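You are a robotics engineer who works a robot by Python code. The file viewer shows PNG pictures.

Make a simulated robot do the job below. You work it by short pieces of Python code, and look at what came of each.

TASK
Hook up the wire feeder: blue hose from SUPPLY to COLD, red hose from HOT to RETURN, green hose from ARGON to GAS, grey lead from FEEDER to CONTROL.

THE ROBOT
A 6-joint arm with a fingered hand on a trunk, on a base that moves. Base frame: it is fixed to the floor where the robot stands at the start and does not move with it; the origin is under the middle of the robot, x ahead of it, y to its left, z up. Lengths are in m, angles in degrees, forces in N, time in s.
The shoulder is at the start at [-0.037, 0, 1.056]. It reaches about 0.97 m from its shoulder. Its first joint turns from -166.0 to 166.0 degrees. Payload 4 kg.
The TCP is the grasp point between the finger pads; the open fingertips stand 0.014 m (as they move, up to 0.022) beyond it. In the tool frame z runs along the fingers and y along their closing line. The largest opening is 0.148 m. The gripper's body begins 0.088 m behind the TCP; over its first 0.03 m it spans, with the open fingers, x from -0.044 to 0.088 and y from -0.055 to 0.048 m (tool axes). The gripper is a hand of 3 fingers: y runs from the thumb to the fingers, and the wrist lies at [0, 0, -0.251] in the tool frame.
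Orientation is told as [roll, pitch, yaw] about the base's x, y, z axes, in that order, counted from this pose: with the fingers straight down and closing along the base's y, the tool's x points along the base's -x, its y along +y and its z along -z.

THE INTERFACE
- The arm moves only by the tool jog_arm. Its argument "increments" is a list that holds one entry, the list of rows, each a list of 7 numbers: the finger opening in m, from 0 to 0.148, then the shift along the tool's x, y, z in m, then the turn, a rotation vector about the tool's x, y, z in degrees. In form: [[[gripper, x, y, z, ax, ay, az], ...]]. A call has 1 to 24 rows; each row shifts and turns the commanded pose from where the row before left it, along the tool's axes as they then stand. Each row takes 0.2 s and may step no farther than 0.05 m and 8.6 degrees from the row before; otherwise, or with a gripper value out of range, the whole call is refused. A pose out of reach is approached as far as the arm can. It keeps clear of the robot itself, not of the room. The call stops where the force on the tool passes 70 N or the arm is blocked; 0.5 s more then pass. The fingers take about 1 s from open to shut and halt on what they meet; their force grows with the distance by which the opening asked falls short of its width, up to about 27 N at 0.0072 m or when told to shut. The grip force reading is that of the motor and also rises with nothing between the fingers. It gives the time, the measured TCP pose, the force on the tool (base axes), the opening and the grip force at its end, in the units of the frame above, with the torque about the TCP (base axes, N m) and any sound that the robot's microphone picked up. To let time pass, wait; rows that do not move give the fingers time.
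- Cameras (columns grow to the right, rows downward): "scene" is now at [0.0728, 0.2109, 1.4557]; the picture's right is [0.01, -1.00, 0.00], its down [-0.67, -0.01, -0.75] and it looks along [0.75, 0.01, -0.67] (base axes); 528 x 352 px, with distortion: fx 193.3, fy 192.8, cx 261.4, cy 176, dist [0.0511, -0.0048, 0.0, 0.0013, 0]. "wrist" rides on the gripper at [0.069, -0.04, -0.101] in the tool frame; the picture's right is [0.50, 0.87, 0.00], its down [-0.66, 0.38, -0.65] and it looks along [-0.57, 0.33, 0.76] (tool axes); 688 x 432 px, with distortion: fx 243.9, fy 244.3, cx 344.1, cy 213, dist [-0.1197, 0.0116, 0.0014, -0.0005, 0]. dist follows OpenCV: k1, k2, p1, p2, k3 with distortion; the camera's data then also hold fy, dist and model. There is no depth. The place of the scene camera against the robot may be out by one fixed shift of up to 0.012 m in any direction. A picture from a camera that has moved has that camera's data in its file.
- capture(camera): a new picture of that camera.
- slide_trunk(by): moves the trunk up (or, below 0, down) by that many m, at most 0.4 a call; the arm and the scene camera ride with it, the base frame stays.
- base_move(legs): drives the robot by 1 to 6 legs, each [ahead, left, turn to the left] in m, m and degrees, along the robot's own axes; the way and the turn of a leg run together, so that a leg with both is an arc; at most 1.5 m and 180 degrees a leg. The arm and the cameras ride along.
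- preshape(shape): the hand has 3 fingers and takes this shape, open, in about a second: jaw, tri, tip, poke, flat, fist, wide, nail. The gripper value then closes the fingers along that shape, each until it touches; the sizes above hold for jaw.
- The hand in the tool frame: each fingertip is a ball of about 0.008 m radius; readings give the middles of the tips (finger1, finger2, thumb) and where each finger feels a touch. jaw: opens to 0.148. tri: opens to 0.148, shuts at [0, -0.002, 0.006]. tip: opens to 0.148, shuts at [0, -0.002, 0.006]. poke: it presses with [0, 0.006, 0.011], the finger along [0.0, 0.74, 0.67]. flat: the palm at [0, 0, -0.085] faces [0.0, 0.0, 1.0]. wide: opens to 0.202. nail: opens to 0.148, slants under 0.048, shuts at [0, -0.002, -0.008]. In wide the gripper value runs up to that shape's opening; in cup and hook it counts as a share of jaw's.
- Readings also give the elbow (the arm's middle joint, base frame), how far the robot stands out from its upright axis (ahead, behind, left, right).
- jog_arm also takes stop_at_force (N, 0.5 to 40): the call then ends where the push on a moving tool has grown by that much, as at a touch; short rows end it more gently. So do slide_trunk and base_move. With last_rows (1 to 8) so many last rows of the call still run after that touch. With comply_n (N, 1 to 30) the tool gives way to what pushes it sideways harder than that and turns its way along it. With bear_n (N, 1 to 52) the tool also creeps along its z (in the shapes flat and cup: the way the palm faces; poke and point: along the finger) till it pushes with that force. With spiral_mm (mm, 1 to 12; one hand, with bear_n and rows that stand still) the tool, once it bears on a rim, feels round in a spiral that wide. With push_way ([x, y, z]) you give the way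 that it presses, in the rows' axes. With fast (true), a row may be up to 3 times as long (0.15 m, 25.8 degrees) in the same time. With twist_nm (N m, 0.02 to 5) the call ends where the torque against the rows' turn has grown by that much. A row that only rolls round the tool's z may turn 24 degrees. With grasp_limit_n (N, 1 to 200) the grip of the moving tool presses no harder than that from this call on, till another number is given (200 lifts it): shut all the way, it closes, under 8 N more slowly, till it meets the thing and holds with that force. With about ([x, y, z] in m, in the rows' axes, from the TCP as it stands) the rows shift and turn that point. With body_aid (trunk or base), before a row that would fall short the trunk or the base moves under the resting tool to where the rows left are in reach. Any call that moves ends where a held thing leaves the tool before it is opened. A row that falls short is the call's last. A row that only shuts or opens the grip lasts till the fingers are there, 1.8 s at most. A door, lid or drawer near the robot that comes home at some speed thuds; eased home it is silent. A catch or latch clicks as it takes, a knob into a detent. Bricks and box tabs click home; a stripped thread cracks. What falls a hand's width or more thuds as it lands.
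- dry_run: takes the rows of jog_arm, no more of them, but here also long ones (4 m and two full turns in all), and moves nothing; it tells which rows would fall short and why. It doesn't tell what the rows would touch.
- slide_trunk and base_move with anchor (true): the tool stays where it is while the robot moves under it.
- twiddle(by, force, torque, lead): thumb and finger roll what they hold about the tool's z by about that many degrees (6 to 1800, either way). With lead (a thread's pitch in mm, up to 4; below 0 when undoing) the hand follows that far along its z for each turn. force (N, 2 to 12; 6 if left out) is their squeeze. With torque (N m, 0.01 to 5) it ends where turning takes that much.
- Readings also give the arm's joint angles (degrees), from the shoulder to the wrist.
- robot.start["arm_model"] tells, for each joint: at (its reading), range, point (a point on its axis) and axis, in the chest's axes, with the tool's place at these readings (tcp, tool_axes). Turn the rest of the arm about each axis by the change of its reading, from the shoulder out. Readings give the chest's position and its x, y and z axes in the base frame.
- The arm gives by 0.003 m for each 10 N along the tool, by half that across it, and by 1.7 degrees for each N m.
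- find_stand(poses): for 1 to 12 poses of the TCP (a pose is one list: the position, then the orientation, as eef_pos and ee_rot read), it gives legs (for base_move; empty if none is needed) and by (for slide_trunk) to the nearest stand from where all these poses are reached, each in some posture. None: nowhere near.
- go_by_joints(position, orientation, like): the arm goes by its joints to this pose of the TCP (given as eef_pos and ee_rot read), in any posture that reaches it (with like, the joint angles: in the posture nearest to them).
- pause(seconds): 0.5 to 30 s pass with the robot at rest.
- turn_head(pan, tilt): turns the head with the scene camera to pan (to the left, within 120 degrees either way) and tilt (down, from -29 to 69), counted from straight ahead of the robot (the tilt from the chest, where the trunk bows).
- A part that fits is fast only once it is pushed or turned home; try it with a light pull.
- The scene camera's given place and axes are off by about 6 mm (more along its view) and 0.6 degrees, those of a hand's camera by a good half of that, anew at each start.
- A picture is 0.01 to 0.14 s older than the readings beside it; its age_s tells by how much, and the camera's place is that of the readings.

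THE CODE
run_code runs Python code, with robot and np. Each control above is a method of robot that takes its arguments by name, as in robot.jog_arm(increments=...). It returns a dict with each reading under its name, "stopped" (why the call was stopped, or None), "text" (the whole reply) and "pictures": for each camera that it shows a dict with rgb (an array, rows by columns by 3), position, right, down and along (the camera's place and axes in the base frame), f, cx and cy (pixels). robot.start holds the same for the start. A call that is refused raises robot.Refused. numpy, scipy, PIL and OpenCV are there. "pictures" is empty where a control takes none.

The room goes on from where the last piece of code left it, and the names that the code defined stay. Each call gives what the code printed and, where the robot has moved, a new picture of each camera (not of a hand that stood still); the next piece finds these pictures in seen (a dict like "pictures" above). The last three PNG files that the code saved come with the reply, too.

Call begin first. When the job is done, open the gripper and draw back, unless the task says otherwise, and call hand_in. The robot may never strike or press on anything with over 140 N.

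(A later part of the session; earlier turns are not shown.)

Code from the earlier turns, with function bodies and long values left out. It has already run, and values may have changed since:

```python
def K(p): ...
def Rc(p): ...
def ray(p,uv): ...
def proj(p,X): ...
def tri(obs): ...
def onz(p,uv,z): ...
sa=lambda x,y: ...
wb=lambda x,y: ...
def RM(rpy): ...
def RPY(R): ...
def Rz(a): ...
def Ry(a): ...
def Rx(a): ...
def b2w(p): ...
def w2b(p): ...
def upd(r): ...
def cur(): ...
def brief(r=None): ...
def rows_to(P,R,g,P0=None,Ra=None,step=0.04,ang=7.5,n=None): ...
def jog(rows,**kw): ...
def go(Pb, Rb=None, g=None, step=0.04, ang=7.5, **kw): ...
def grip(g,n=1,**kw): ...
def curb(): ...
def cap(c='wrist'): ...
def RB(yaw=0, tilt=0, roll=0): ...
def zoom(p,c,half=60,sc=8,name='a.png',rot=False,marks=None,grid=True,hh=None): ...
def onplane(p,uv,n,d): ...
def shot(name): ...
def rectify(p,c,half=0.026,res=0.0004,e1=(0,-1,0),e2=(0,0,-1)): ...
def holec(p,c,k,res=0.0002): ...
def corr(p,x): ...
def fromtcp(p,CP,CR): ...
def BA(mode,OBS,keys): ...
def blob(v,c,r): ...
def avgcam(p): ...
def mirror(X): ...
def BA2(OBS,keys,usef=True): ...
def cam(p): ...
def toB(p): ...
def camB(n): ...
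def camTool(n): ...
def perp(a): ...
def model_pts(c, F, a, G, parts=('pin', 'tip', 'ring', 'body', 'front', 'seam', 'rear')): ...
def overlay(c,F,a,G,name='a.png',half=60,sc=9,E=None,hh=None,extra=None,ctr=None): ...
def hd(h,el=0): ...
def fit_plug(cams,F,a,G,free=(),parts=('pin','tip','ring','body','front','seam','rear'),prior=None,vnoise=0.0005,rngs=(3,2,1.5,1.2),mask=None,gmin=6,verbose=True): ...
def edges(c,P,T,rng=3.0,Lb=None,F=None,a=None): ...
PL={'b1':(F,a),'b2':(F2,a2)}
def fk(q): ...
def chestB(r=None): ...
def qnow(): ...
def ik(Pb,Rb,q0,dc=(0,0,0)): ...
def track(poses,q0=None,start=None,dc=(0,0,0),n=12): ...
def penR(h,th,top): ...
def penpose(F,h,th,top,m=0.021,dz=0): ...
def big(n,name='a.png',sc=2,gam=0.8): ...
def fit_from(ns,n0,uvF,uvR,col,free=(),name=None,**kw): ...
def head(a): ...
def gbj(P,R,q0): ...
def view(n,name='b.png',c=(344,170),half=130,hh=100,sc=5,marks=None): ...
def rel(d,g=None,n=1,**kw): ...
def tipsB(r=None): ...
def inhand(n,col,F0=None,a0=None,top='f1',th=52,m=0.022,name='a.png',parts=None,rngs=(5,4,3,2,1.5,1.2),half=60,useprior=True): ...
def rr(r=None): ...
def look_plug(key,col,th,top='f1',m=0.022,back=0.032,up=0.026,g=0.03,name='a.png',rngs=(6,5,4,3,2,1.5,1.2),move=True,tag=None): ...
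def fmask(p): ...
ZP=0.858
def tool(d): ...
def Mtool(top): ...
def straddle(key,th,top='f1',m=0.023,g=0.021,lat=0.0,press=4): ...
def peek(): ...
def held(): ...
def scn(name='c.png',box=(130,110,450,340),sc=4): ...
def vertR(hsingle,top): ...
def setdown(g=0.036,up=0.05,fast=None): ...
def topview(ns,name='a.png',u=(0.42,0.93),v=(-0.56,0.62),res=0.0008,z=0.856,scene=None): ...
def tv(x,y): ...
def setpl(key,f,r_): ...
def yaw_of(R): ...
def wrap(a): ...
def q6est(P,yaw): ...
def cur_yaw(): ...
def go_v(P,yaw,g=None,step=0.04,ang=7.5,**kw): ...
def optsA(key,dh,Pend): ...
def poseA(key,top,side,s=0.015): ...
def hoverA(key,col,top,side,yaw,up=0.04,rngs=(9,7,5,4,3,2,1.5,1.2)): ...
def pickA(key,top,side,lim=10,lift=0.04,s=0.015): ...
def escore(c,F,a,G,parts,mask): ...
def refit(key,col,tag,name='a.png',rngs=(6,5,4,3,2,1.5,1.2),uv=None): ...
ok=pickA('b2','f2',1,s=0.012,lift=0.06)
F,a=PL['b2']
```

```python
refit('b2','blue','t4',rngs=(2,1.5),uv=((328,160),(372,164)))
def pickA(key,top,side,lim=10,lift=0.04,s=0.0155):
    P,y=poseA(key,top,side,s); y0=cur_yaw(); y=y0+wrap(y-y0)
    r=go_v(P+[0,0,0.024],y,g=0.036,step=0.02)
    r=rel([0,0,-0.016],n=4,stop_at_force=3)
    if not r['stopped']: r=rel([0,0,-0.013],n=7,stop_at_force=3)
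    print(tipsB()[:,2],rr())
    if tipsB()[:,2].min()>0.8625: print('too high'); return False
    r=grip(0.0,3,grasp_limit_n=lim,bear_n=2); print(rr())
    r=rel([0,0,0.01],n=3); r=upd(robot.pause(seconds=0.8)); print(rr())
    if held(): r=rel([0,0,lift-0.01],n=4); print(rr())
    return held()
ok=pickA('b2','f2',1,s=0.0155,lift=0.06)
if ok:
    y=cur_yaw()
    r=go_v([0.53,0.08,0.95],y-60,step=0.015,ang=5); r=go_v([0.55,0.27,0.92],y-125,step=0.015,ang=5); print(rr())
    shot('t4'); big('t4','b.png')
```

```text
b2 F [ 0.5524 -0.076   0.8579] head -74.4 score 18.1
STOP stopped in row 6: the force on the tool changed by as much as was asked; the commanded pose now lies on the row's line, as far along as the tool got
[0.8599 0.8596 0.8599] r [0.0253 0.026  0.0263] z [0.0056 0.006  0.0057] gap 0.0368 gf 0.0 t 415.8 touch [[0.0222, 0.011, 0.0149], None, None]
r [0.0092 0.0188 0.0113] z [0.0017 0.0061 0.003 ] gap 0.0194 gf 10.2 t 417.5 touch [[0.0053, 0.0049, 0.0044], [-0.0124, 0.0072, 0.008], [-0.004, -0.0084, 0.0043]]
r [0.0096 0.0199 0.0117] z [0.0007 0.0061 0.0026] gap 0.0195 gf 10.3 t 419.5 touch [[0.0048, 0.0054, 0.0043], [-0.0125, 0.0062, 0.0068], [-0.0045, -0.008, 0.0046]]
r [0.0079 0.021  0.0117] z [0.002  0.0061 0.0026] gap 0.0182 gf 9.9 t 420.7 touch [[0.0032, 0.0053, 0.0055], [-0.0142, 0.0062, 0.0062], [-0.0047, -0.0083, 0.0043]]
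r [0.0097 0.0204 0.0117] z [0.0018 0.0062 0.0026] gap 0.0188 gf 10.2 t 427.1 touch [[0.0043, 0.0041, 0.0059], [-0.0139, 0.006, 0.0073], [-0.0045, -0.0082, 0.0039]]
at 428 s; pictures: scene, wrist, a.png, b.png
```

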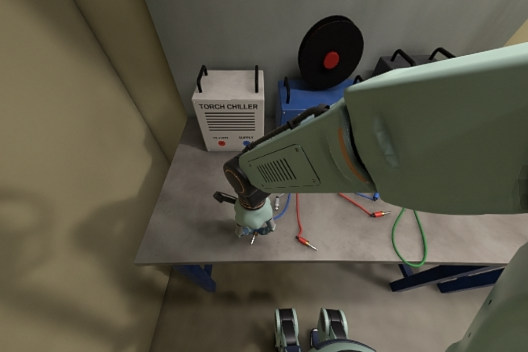

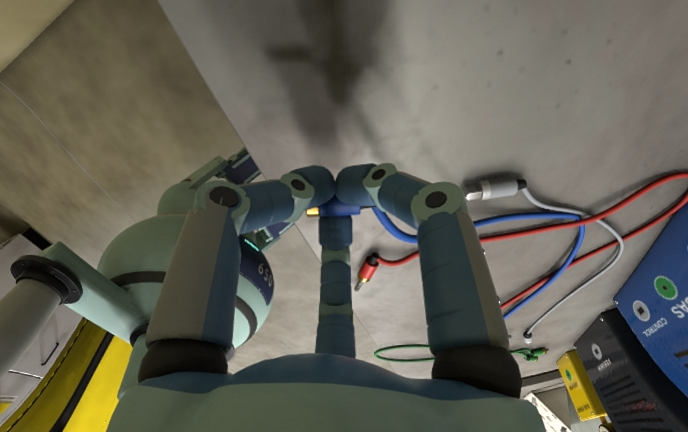

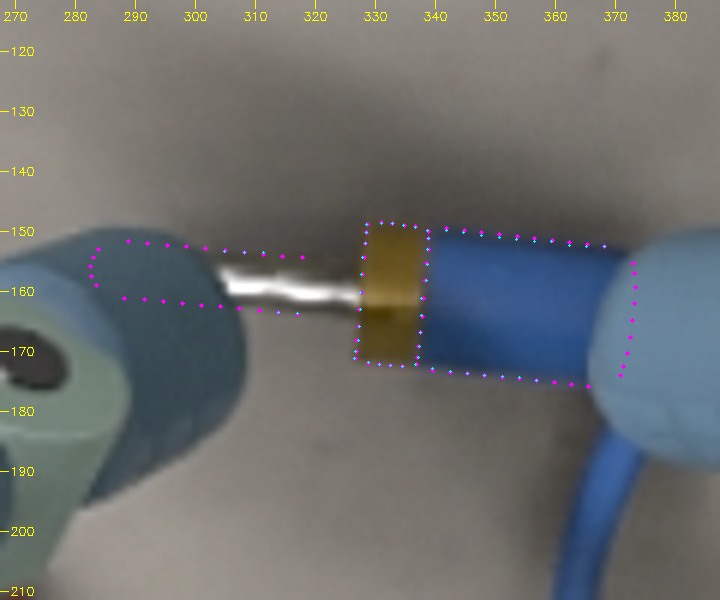

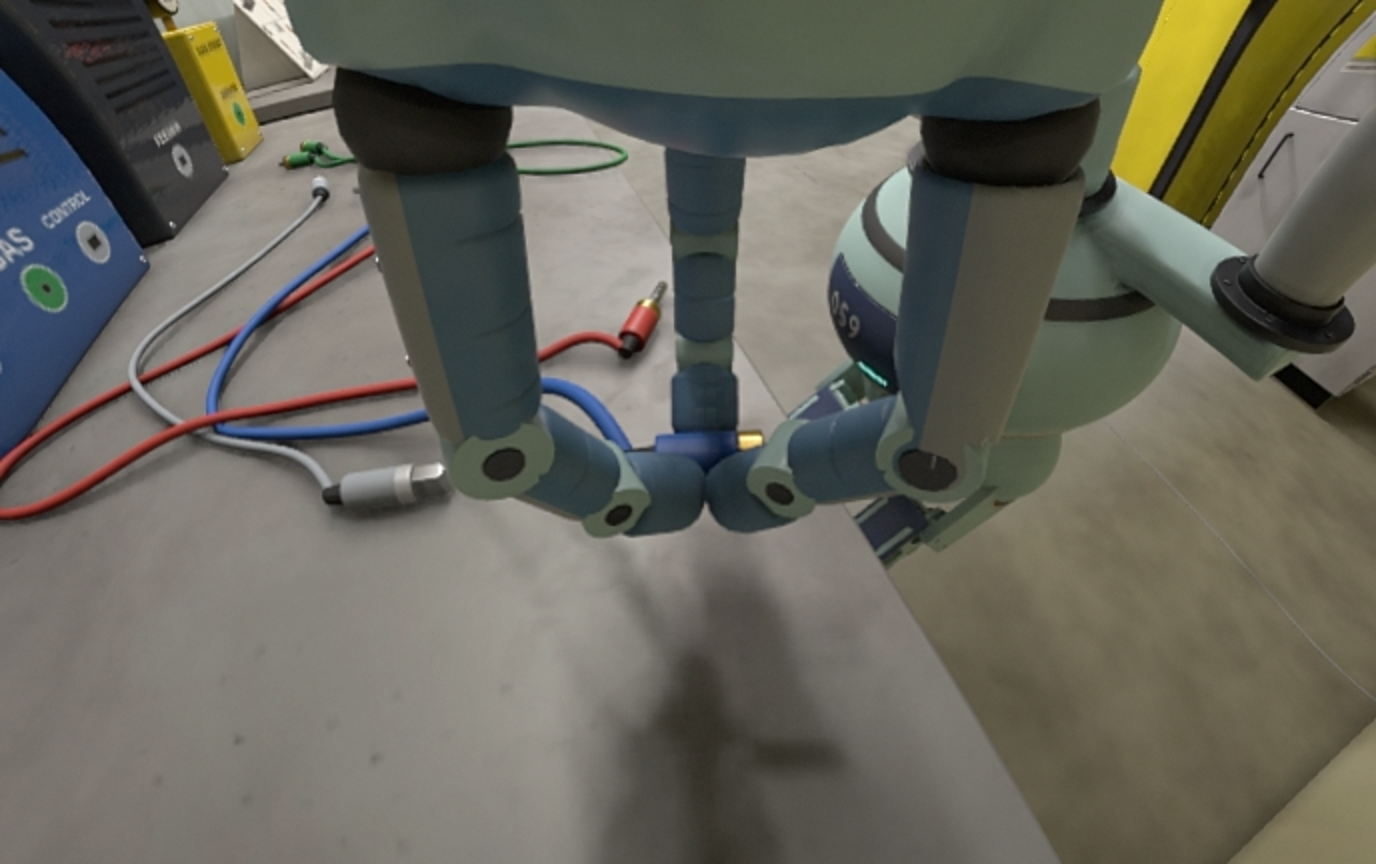

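```python
r=go([0.555,0.29,0.90],None,step=0.012); setdown(); PL['b2']=(curb()[0]+0.015*hd(160),hd(160))
print(optsA('r2',-130,[0.8,0.5]),optsA('r2',200,[0.8,0.5]))
shot('t4'); view('t4','b.png',c=(380,230),half=130,hh=100)
```

```text
STOP stopped in row 8: the force on the tool changed by as much as was asked; the commanded pose now lies on the row's line, as far along as the tool got
r [0.0086 0.0202 0.0117] z [0.0009 0.0052 0.0026] gap 0.0205 gf 9.9 t 432.2 touch [[0.0043, 0.0044, 0.005], [-0.0142, 0.0058, 0.0062], [-0.0037, -0.0081, 0.0042]]
[('th', 1, 55, array([-135.,   22.])), ('f1', -1, -5, array([-75.,  82.])), ('f2', 1, -65, array([-15., 142.]))] [('th', -1, -125, array([  45., -128.])), ('f1', 1, -185, array([105., -68.]))]
at 436 s; pictures: scene, wrist, b.png
```

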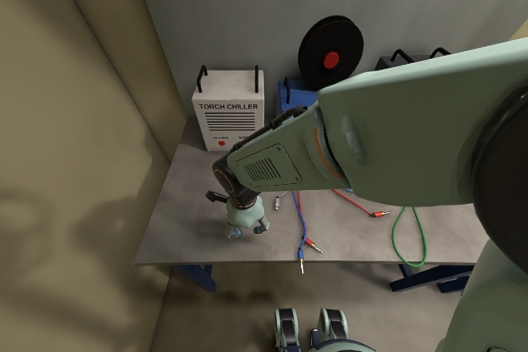

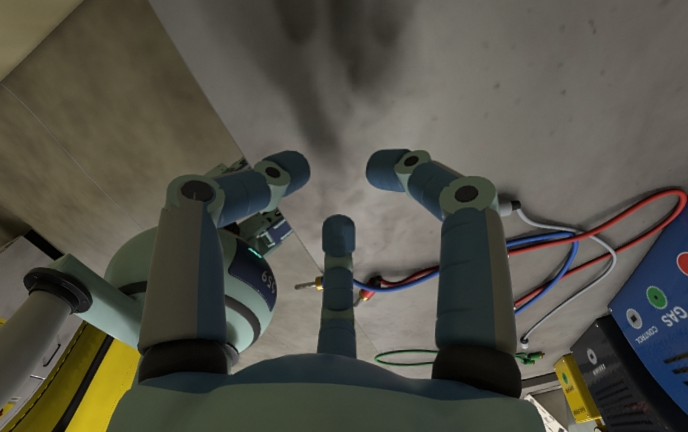

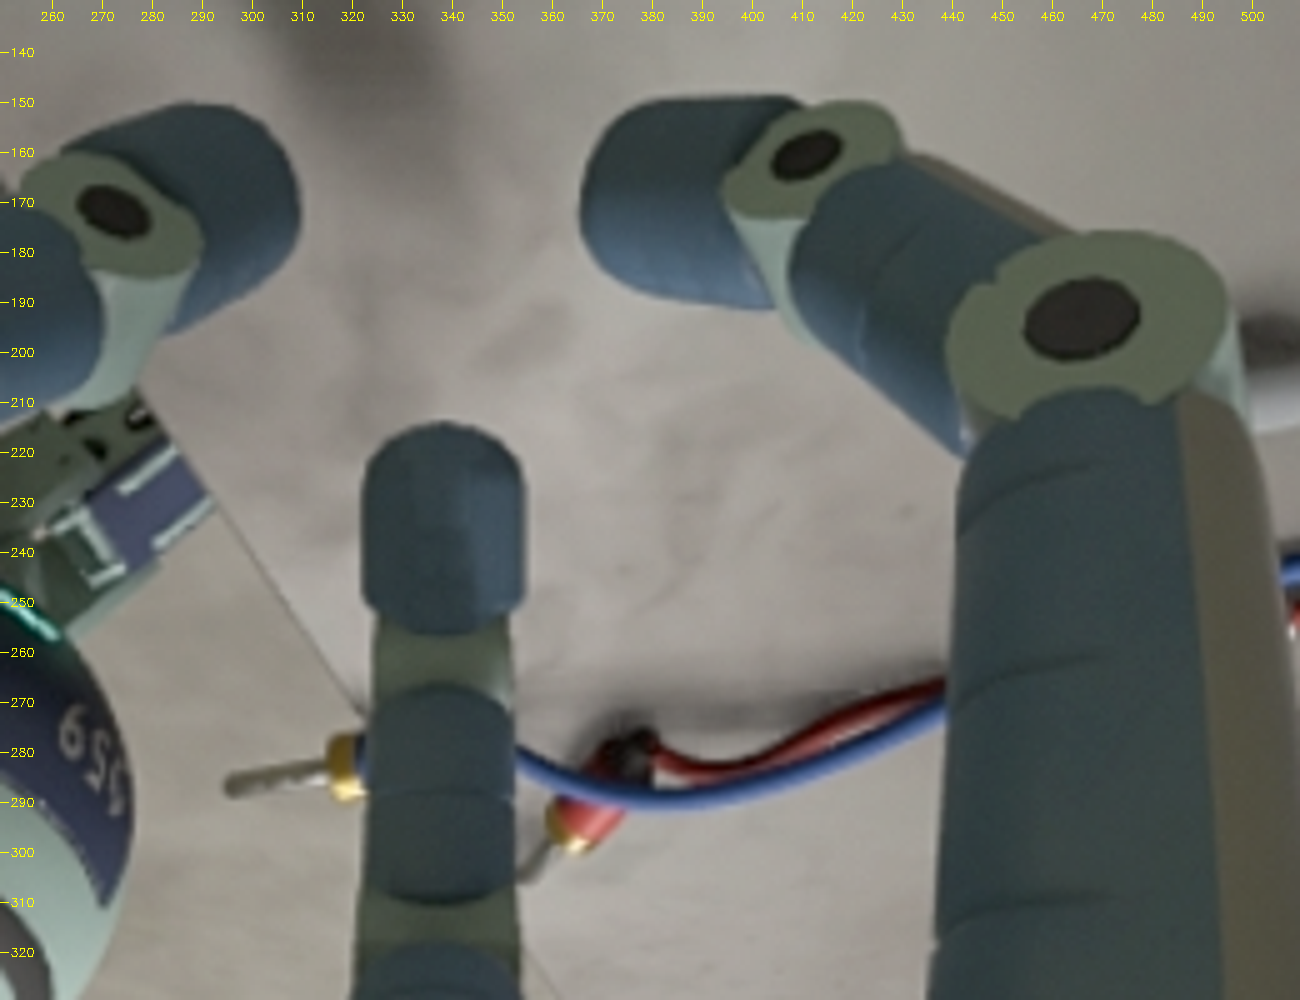

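```python
r=go_v([0.56,0.20,0.97],-60,g=0.148); r=go_v([0.55,0.14,0.96],-30); shot('t5'); big('t5','b.png'); topview(['t5'],u=(0.40,0.93),v=(-0.3,0.45),res=0.0006)
```

```text
at 440 s; pictures: scene, wrist, b.png, a.png
```

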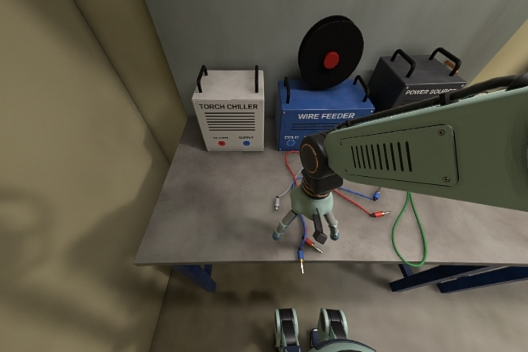

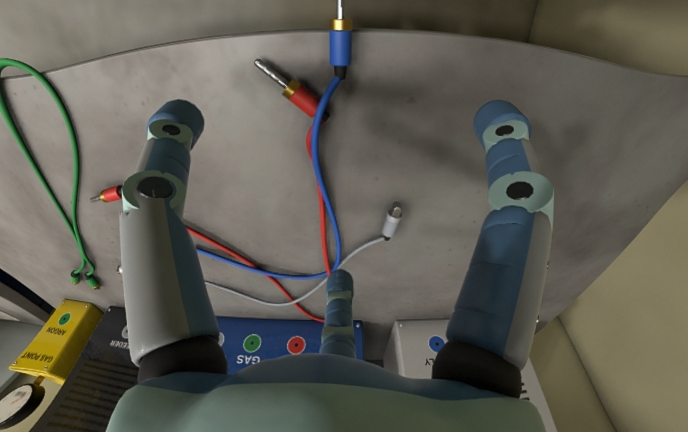

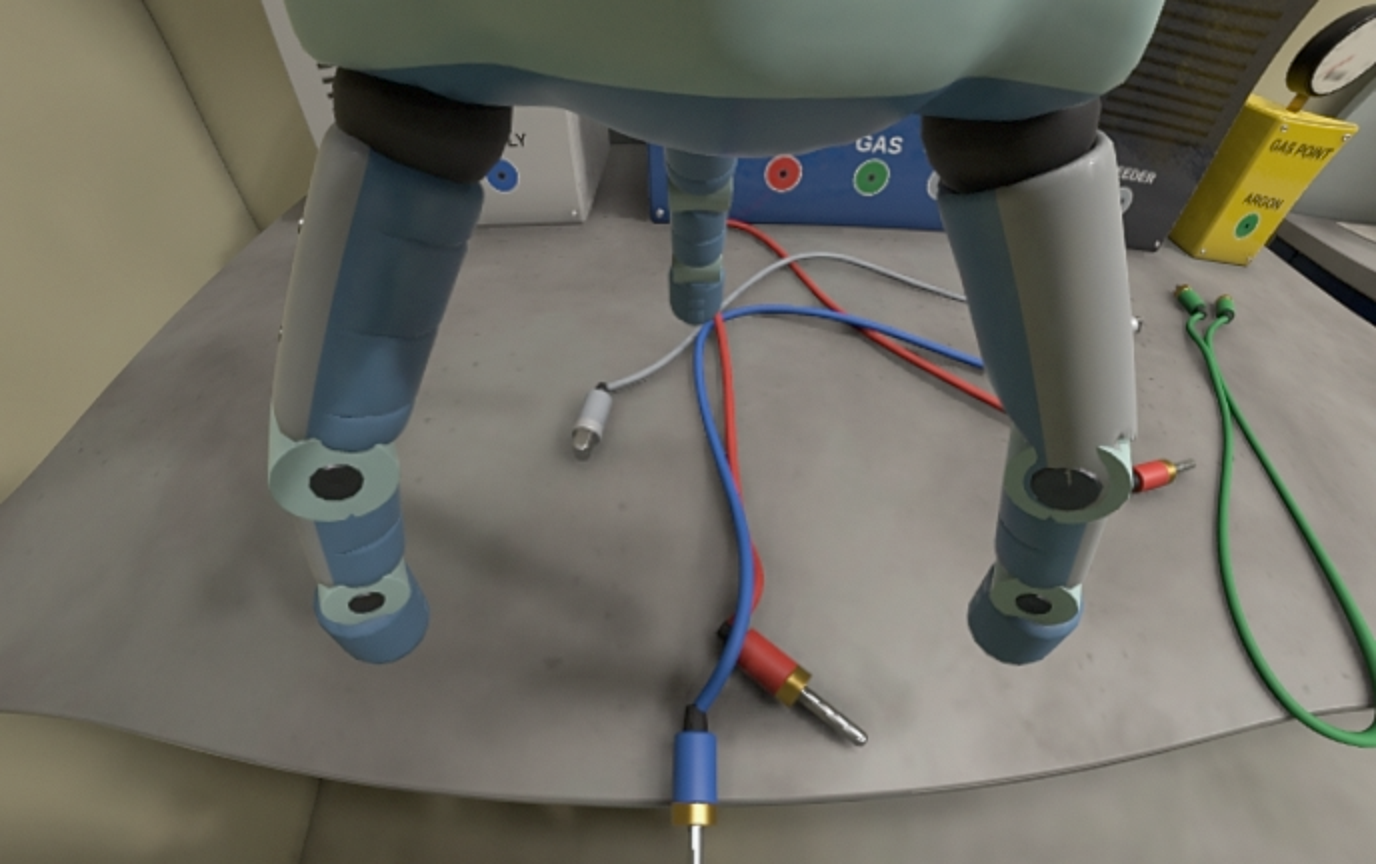

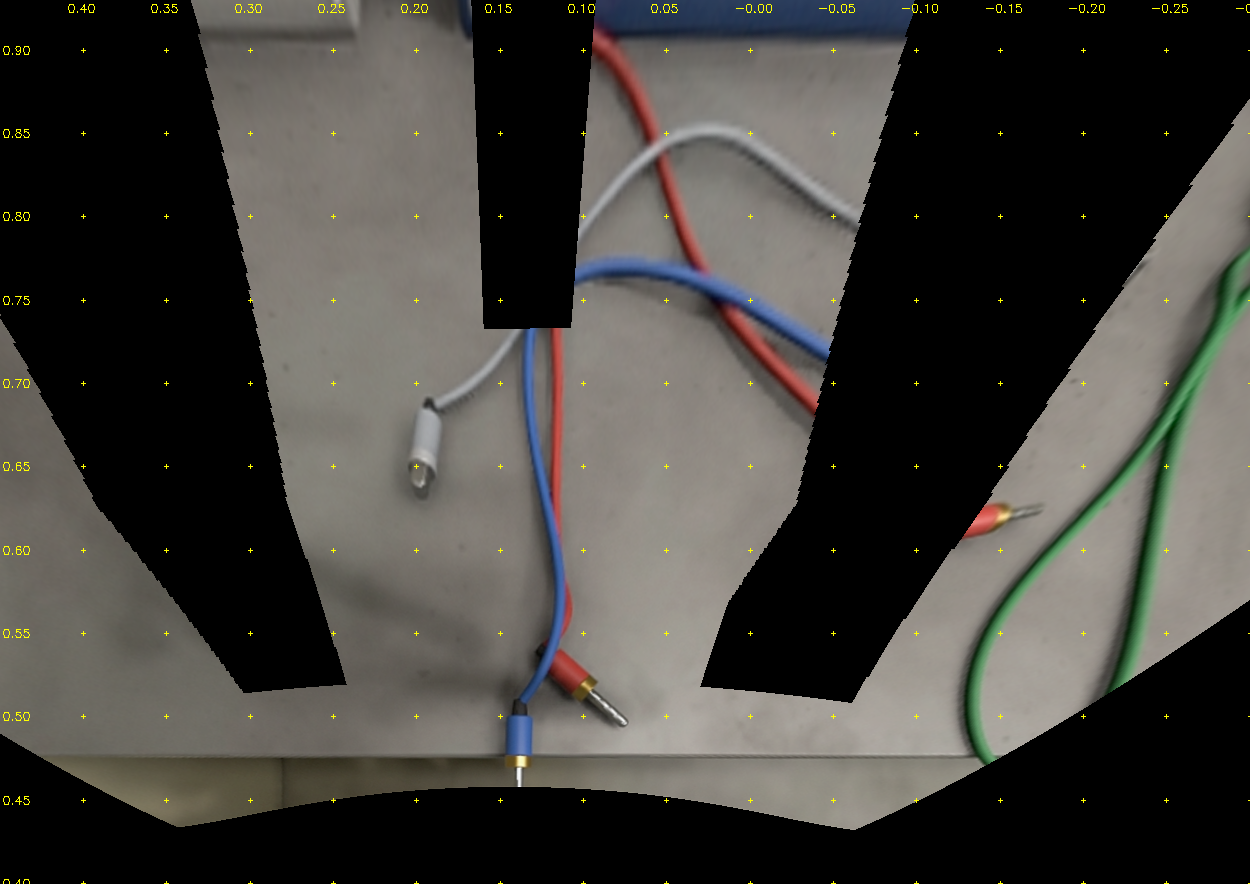

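```python
print(optsA('b1',-90,[0.54,0.02]))
r=go_v([0.66,-0.12,0.96],-30); shot('t6'); topview(['t5','t6'],'b.png',u=(0.42,0.93),v=(-0.4,0.35),res=0.0007)
```

```text
[('th', -1, -38, array([-77.,  32.])), ('f1', 1, -98, array([-17.,  92.])), ('f2', 1, 22, array([-137.,  -28.])), ('f2', -1, -158, array([ 43., 152.]))]
at 443 s; pictures: scene, wrist, b.png
```

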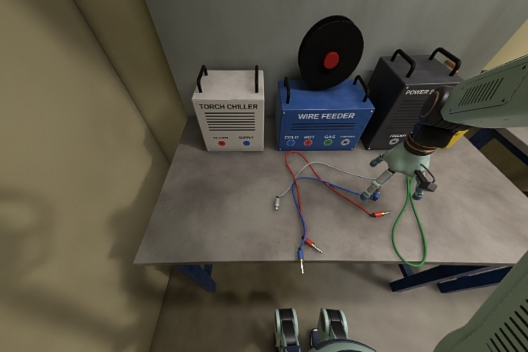

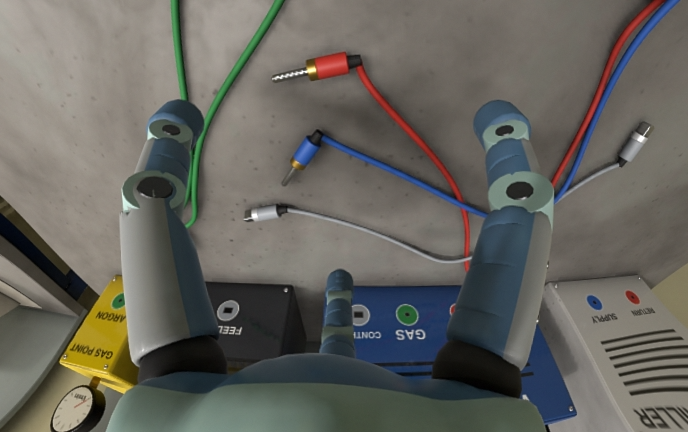

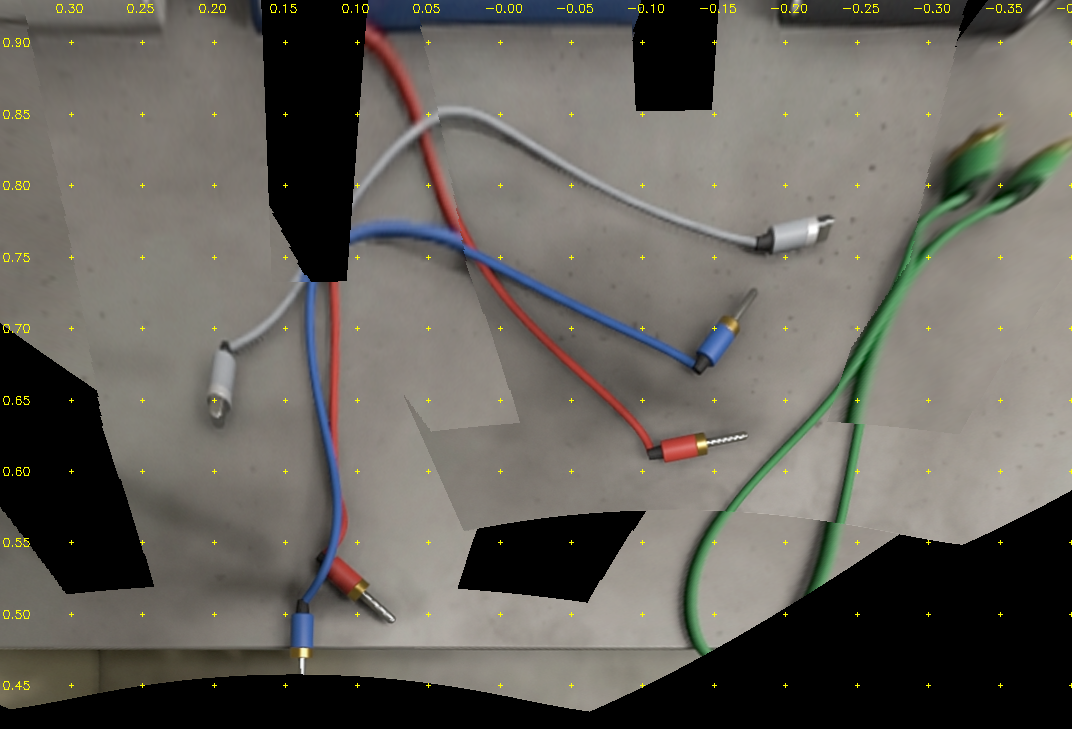

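```python
setpl('b1',(733,319),(706,359)); tag=hoverA('b1','blue','f2',1,22,rngs=(5,4,3,2,1.5))
```

```text
b1 [ 0.7067 -0.1631  0.858 ] -34
b1 F [ 0.7022 -0.1599  0.8578] head -38.3 score 17.1
at 446 s; pictures: scene, wrist, a.png
```

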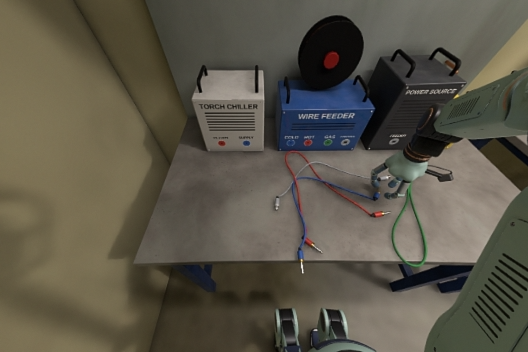

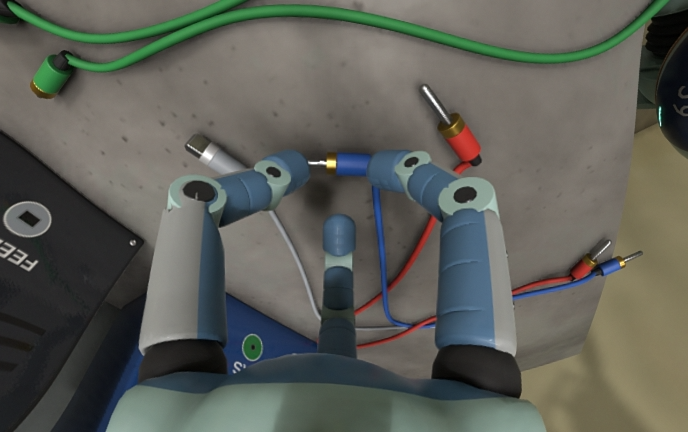

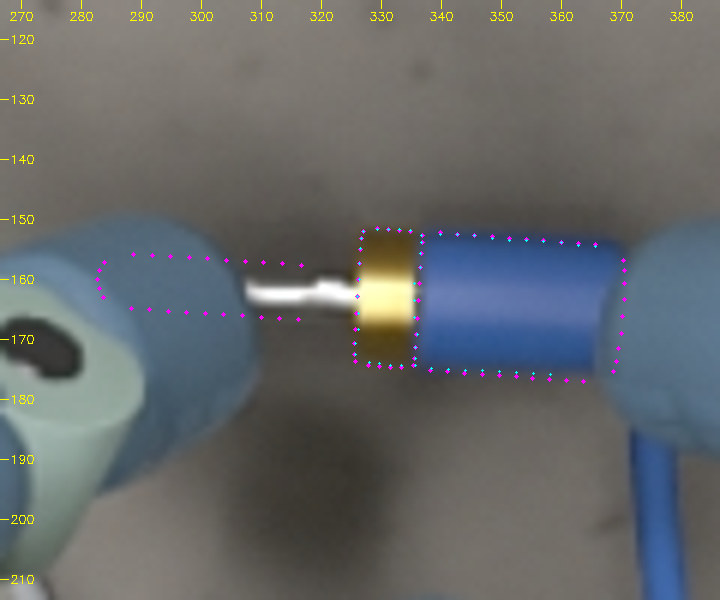

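```python
ok=pickA('b1','f2',1,lift=0.06)
if ok:
    y=cur_yaw()
    r=go_v([0.62,-0.115,0.93],y-40,step=0.012,ang=5); r=go_v([0.555,-0.045,0.90],y-85,step=0.012,ang=5); print(rr())
    shot('t4'); big('t4','b.png')
```

```text
STOP stopped in row 7: the force on the tool changed by as much as was asked; the commanded pose now lies on the row's line, as far along as the tool got
[0.8584 0.858  0.8588] r [0.0253 0.0254 0.0269] z [0.0064 0.0067 0.0058] gap 0.0344 gf 0.1 t 449.9 touch [None, [-0.0222, 0.0105, 0.0154], None]
r [0.0107 0.0188 0.0124] z [0.0031 0.0059 0.0039] gap 0.0178 gf 9.8 t 451.4 touch [[0.0057, 0.006, 0.0052], [-0.011, 0.0072, 0.0057], [-0.0053, -0.0092, 0.005]]
r [0.0092 0.0195 0.012 ] z [0.0017 0.0051 0.0036] gap 0.0188 gf 10.0 t 453.2 touch [[0.0046, 0.0046, 0.0057], [-0.0129, 0.0063, 0.0067], [-0.0045, -0.0089, 0.0046]]
r [0.0077 0.0205 0.012 ] z [0.002  0.0068 0.0036] gap 0.0183 gf 10.0 t 454.5 touch [[0.003, 0.0053, 0.006], [-0.0141, 0.0059, 0.0075], [-0.005, -0.009, 0.0039]]
r [0.0086 0.0204 0.012 ] z [0.0014 0.0063 0.0036] gap 0.0187 gf 10.6 t 459.1 touch [[0.0033, 0.0047, 0.0074], [-0.0142, 0.0062, 0.0069], [-0.0049, -0.0081, 0.0037]]
at 460 s; pictures: scene, wrist, b.png
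```

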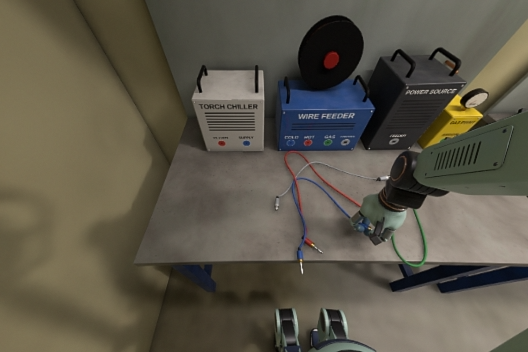

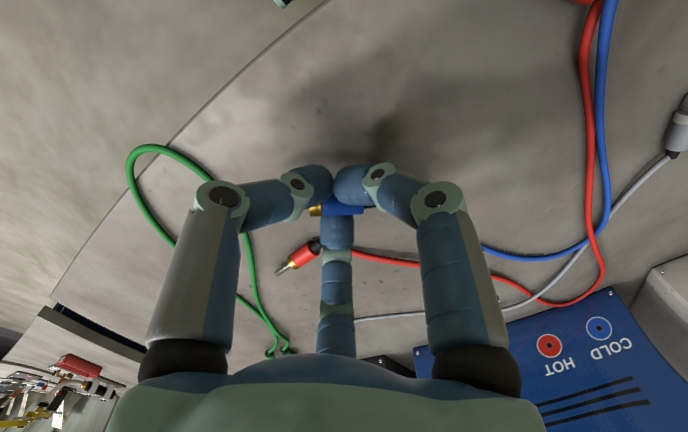

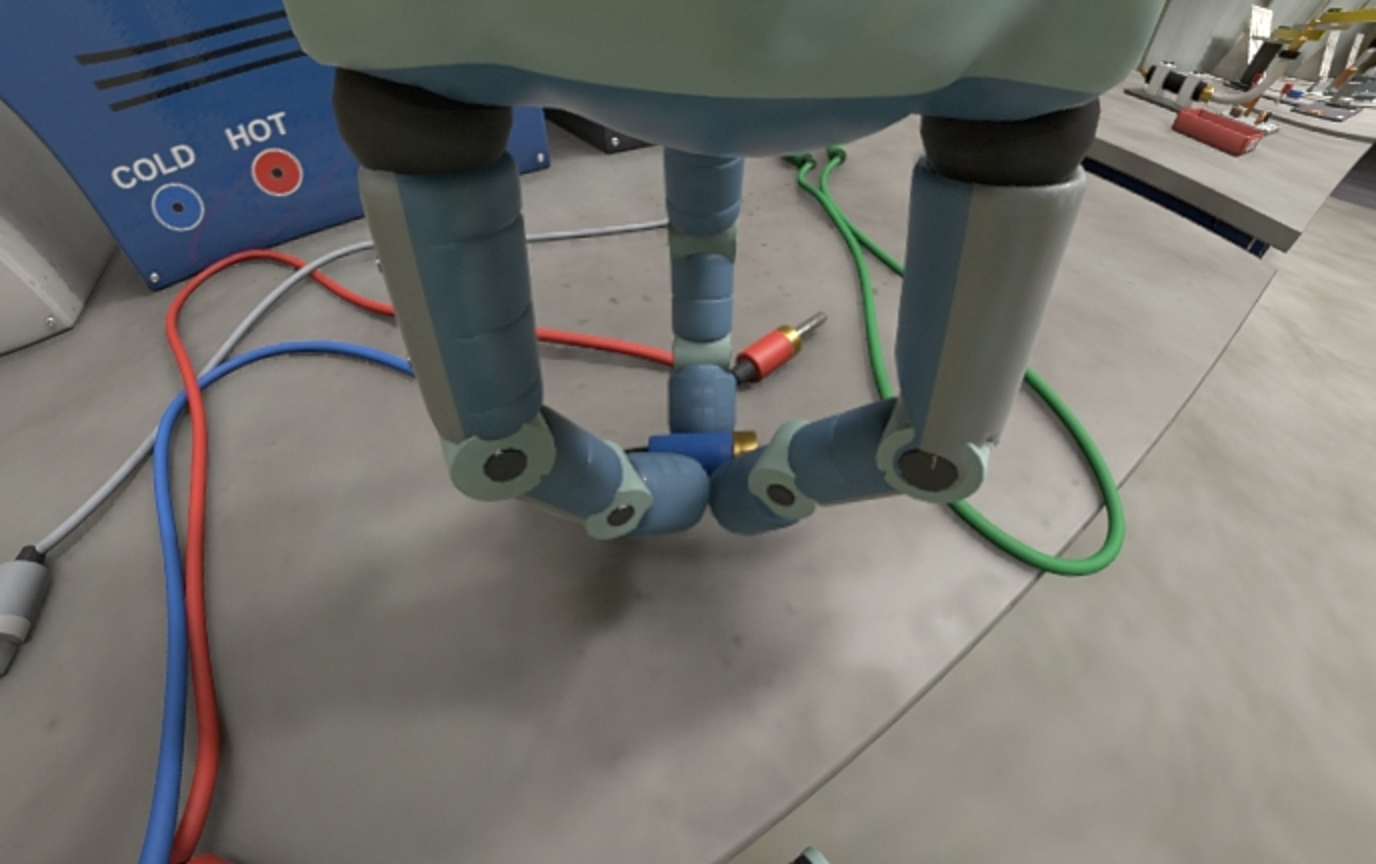

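```python
r=go([0.545,-0.015,0.895],None,step=0.012); setdown(); PL['b1']=(curb()[0]+0.015*hd(-123),hd(-123))
PL['b2']=(np.array([0.470,0.139,ZP]),hd(180))
print(optsA('b2',-40,[0.56,0.27]))
track([(np.array([0.487,0.14,0.92]),RB(-30,0)),(np.array([0.487,0.14,0.866]),RB(-30,0))])
```

```text
STOP stopped in row 7: the force on the tool changed by as much as was asked; the commanded pose now lies on the row's line, as far along as the tool got
r [0.0075 0.0208 0.0104] z [0.0009 0.0075 0.0035] gap 0.0178 gf 10.1 t 463.9 touch [[0.0033, 0.0037, 0.0064], [-0.0138, 0.0062, 0.0085], [-0.0046, -0.0079, 0.0038]]
[('th', 1, 0, array([-71., -18.])), ('f1', -1, -60, array([-11.,  42.])), ('f2', 1, -120, array([ 49., 102.])), ('f2', -1, 60, array([-131.,  -78.]))]
q [-22.  -8. 143.  -6.  36. -34.] margin [142.  76.   4. 158.  78. 130.] min|q5| 36 err 0.0 elbow [0.28 0.04 1.43] wrist [0.49 0.14 1.17]
q [-21.   1. 146.  -9.  24. -32.] margin [142.  77.   1. 155.  80. 138.] min|q5| 24 err 0.0 elbow [0.33 0.06 1.42] wrist [0.49 0.14 1.12]
at 467 s; pictures: scene, wrist
```

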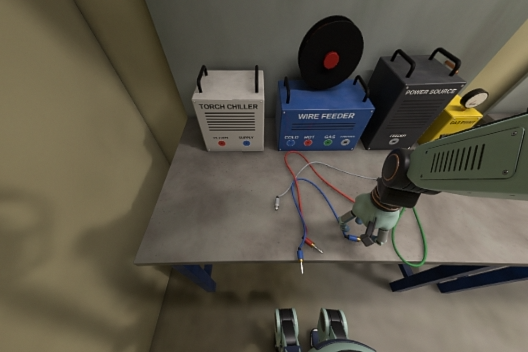

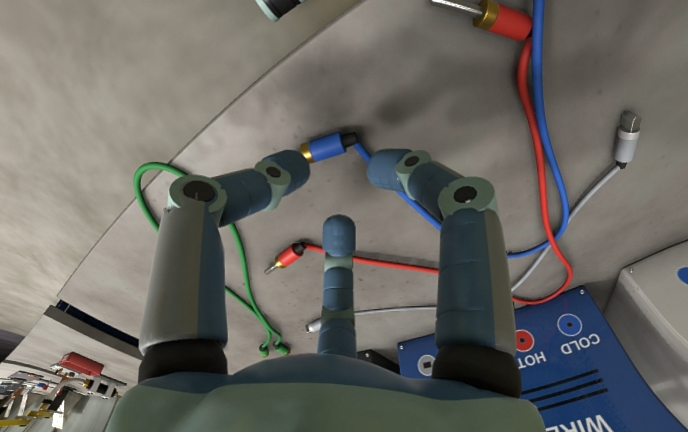

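```python
r=go_v([0.56,0.10,0.96],-110)
r=upd(robot.base_move(legs=[[-0.06,0,0]])); brief(); print(chestB()[0])
tag=hoverA('b2','blue','f2',1,-120,rngs=(5,4,3,2,1.5))
```

```text
t 470.1 posB [0.4993 0.1032 0.9572] rpy [0.3, -0.6, -98.3] F_B [-0.6 -0.8 -0.2] T_B [0.   0.02 0.02] gap 0.0348 gf 0.0 stop None
[0.1336 0.0484 1.0607]
b2 F [0.4707 0.1413 0.8578] head 179.7 score 24.7
at 472 s; pictures: scene, wrist, a.png
```

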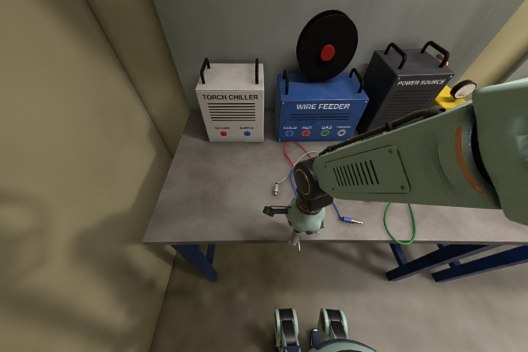

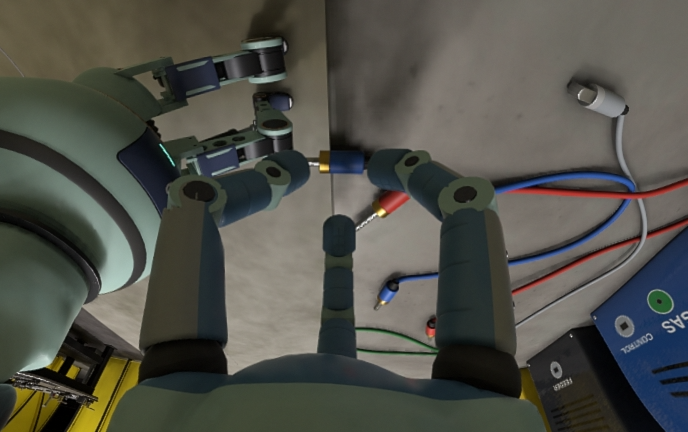

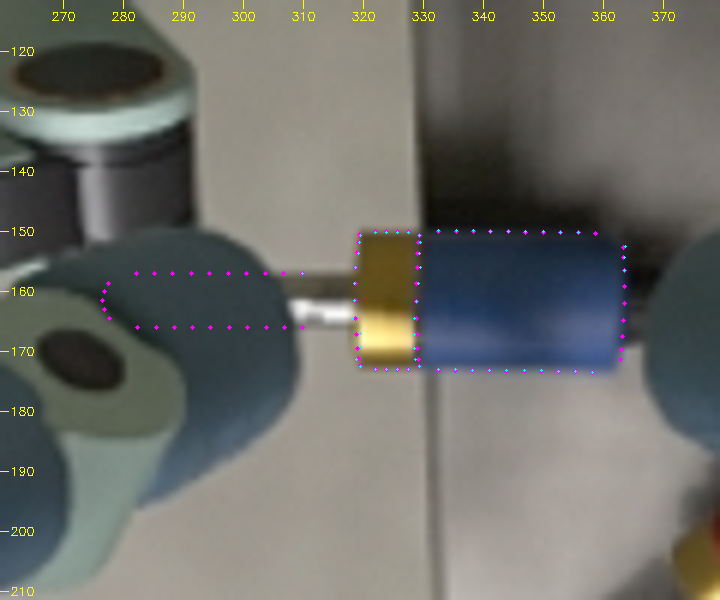

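```python
ok=pickA('b2','f2',1,lift=0.04)
if ok:
    y=cur_yaw()
    r=go_v([0.535,0.25,0.895],y-50,step=0.012,ang=5); print(rr()); setdown()
    r=go_v([0.57,0.14,0.97],-30,g=0.148); shot('t5'); big('t5','b.png'); topview(['t5'],u=(0.40,0.93),v=(-0.3,0.45),res=0.0006)
```

```text
STOP stopped in row 7: the force on the tool changed by as much as was asked; the commanded pose now lies on the row's line, as far along as the tool got
[0.8585 0.8582 0.8587] r [0.0259 0.026  0.0259] z [0.0058 0.0063 0.0057] gap 0.0352 gf 0.1 t 476.0 touch None
r [0.0151 0.0187 0.0122] z [0.0052 0.0055 0.0036] gap 0.0182 gf 10.1 t 478.3 touch [[0.0083, 0.006, 0.0053], [-0.0134, 0.0064, 0.0071], [-0.0041, -0.0092, 0.0044]]
r [0.0158 0.0189 0.014 ] z [0.005  0.0062 0.0048] gap 0.0177 gf 6.7 t 480.1 touch [[0.0087, 0.0068, 0.0053], [-0.0118, 0.0068, 0.0066], [-0.0034, -0.0087, 0.0056]]
r [0.0158 0.0189 0.014 ] z [0.005  0.0062 0.0048] gap 0.0177 gf 6.7 t 481.4 touch [[0.0079, 0.0075, 0.0048], [-0.012, 0.0058, 0.0052], [-0.0042, -0.009, 0.0056]]
r [0.0158 0.0179 0.014 ] z [0.005  0.0059 0.0048] gap 0.0177 gf 7.4 t 484.3 touch [[0.0089, 0.0072, 0.0045], [-0.0123, 0.0057, 0.0061], [-0.0045, -0.0096, 0.0052]]
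STOP stopped in row 7: the force on the tool changed by as much as was asked; the commanded pose now lies on the row's line, as far along as the tool got
r [0.0158 0.0179 0.014 ] z [0.005  0.0059 0.0048] gap 0.0180 gf 8.3 t 487.6 touch [[0.0081, 0.0072, 0.005], [-0.0122, 0.006, 0.0056], [-0.0042, -0.0082, 0.0048]]
at 496 s; pictures: scene, wrist, b.png, a.png
```

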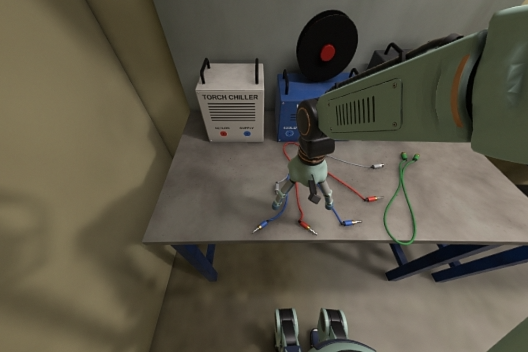

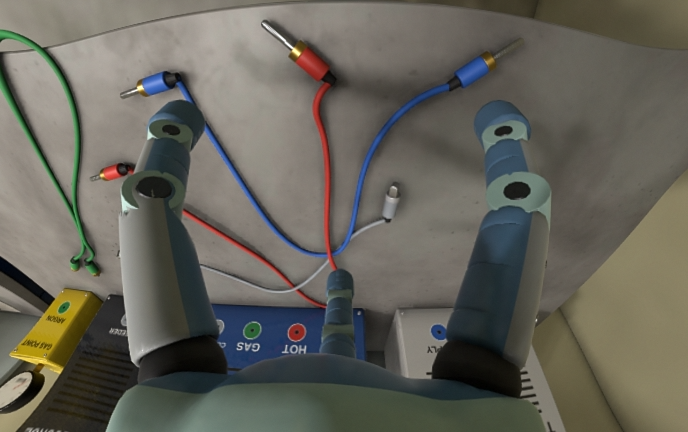

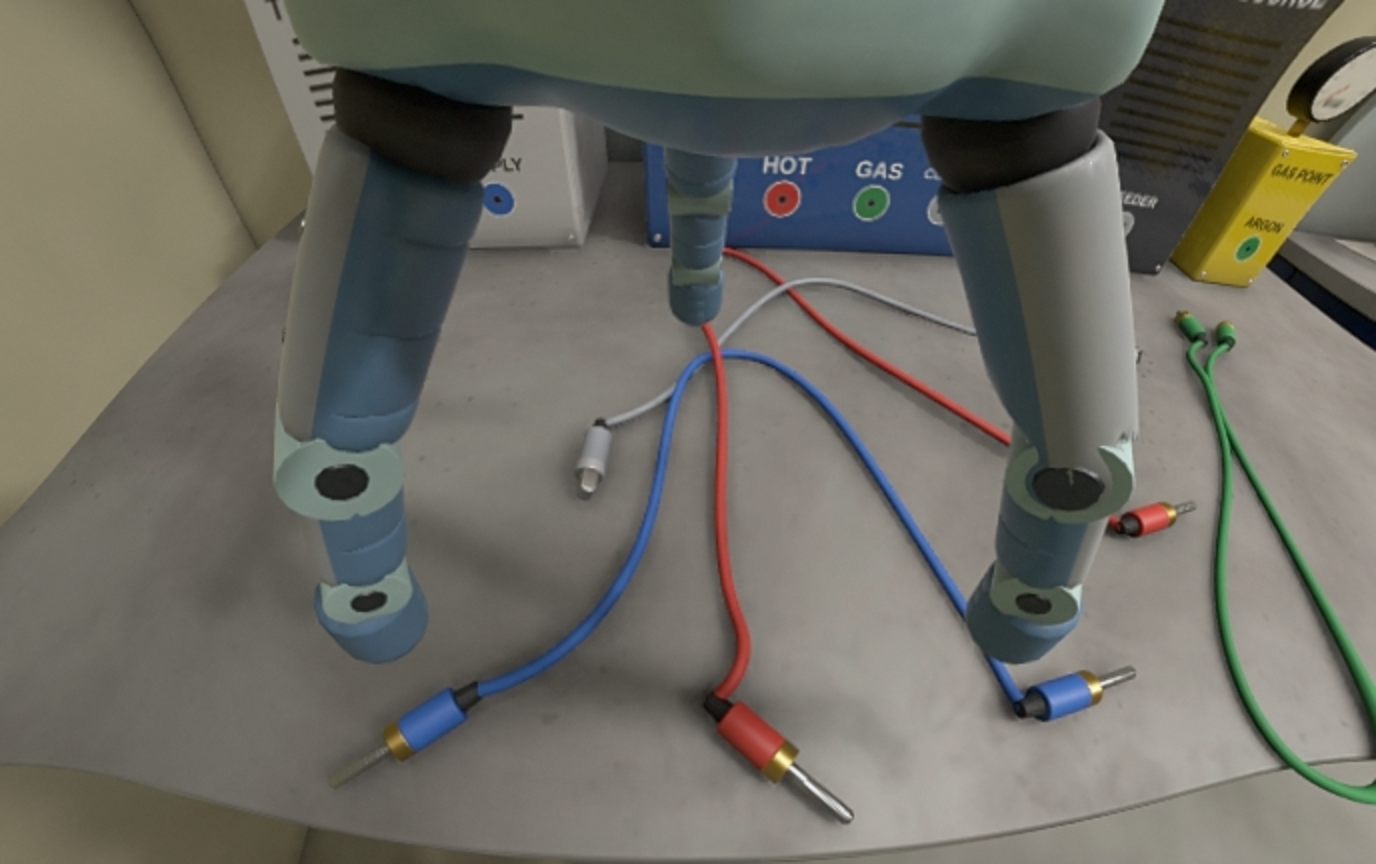

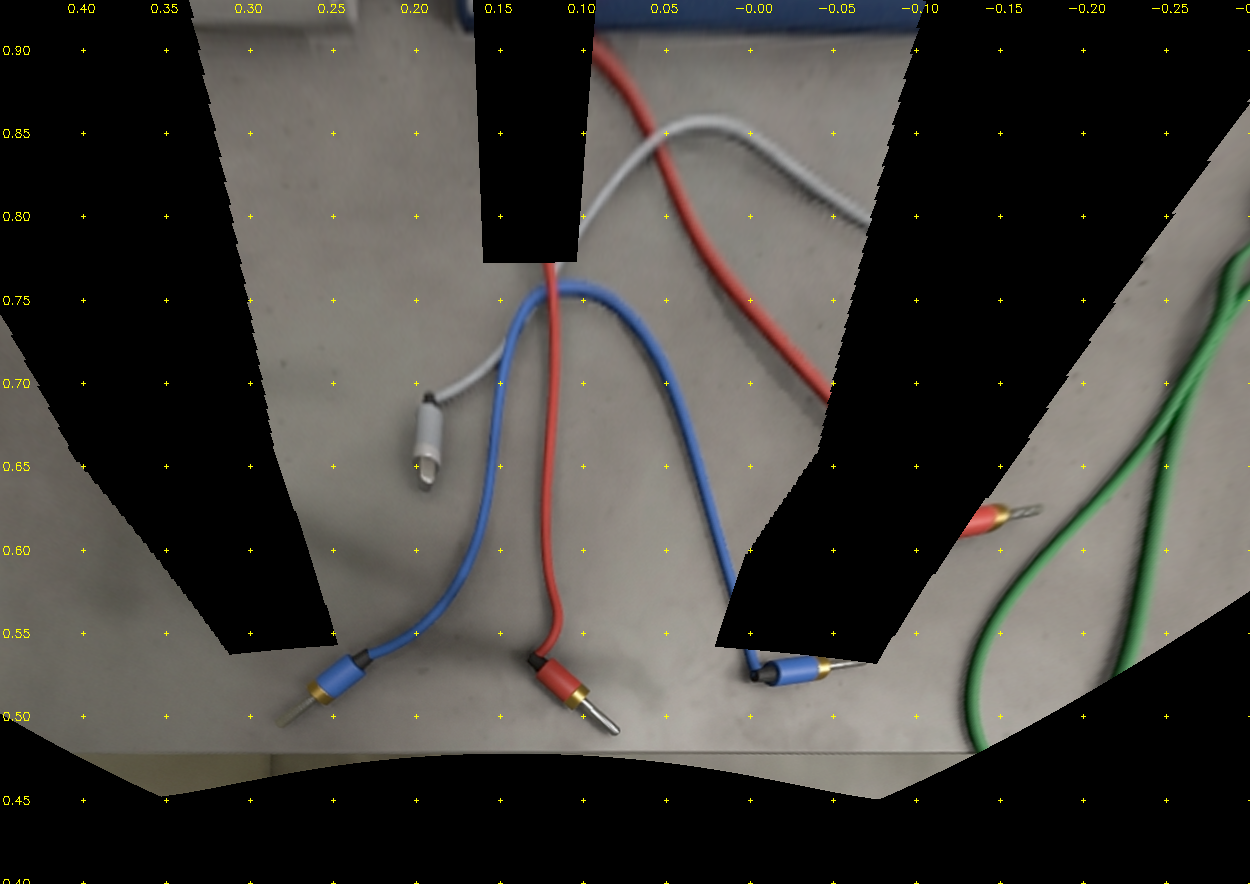

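```python
setpl('r2',(584,700),(544,665)); setpl('b2',(316,695),(356,663)); setpl('b1',(828,667),(778,673)); setpl('y1',(428,455),(430,405))
print(optsA('r2',-110,[0.8,0.45]))
tag=hoverA('r2','red','f1',-1,-11,rngs=(5,4,3,2,1.5))
```

```text
r2 [0.51   0.0996 0.858 ] -131
b2 [0.513  0.2604 0.858 ] 129
b1 [ 0.5298 -0.0468  0.858 ] -83
y1 [0.657  0.1932 0.858 ] 178
[('th', 1, 49, array([-131.,    2.])), ('f1', -1, -11, array([-71.,  62.])), ('f2', 1, -71, array([-11., 122.]))]
r2 F [0.5102 0.1019 0.8573] head -130.8 score 16.3
at 498 s; pictures: scene, wrist, a.png
```

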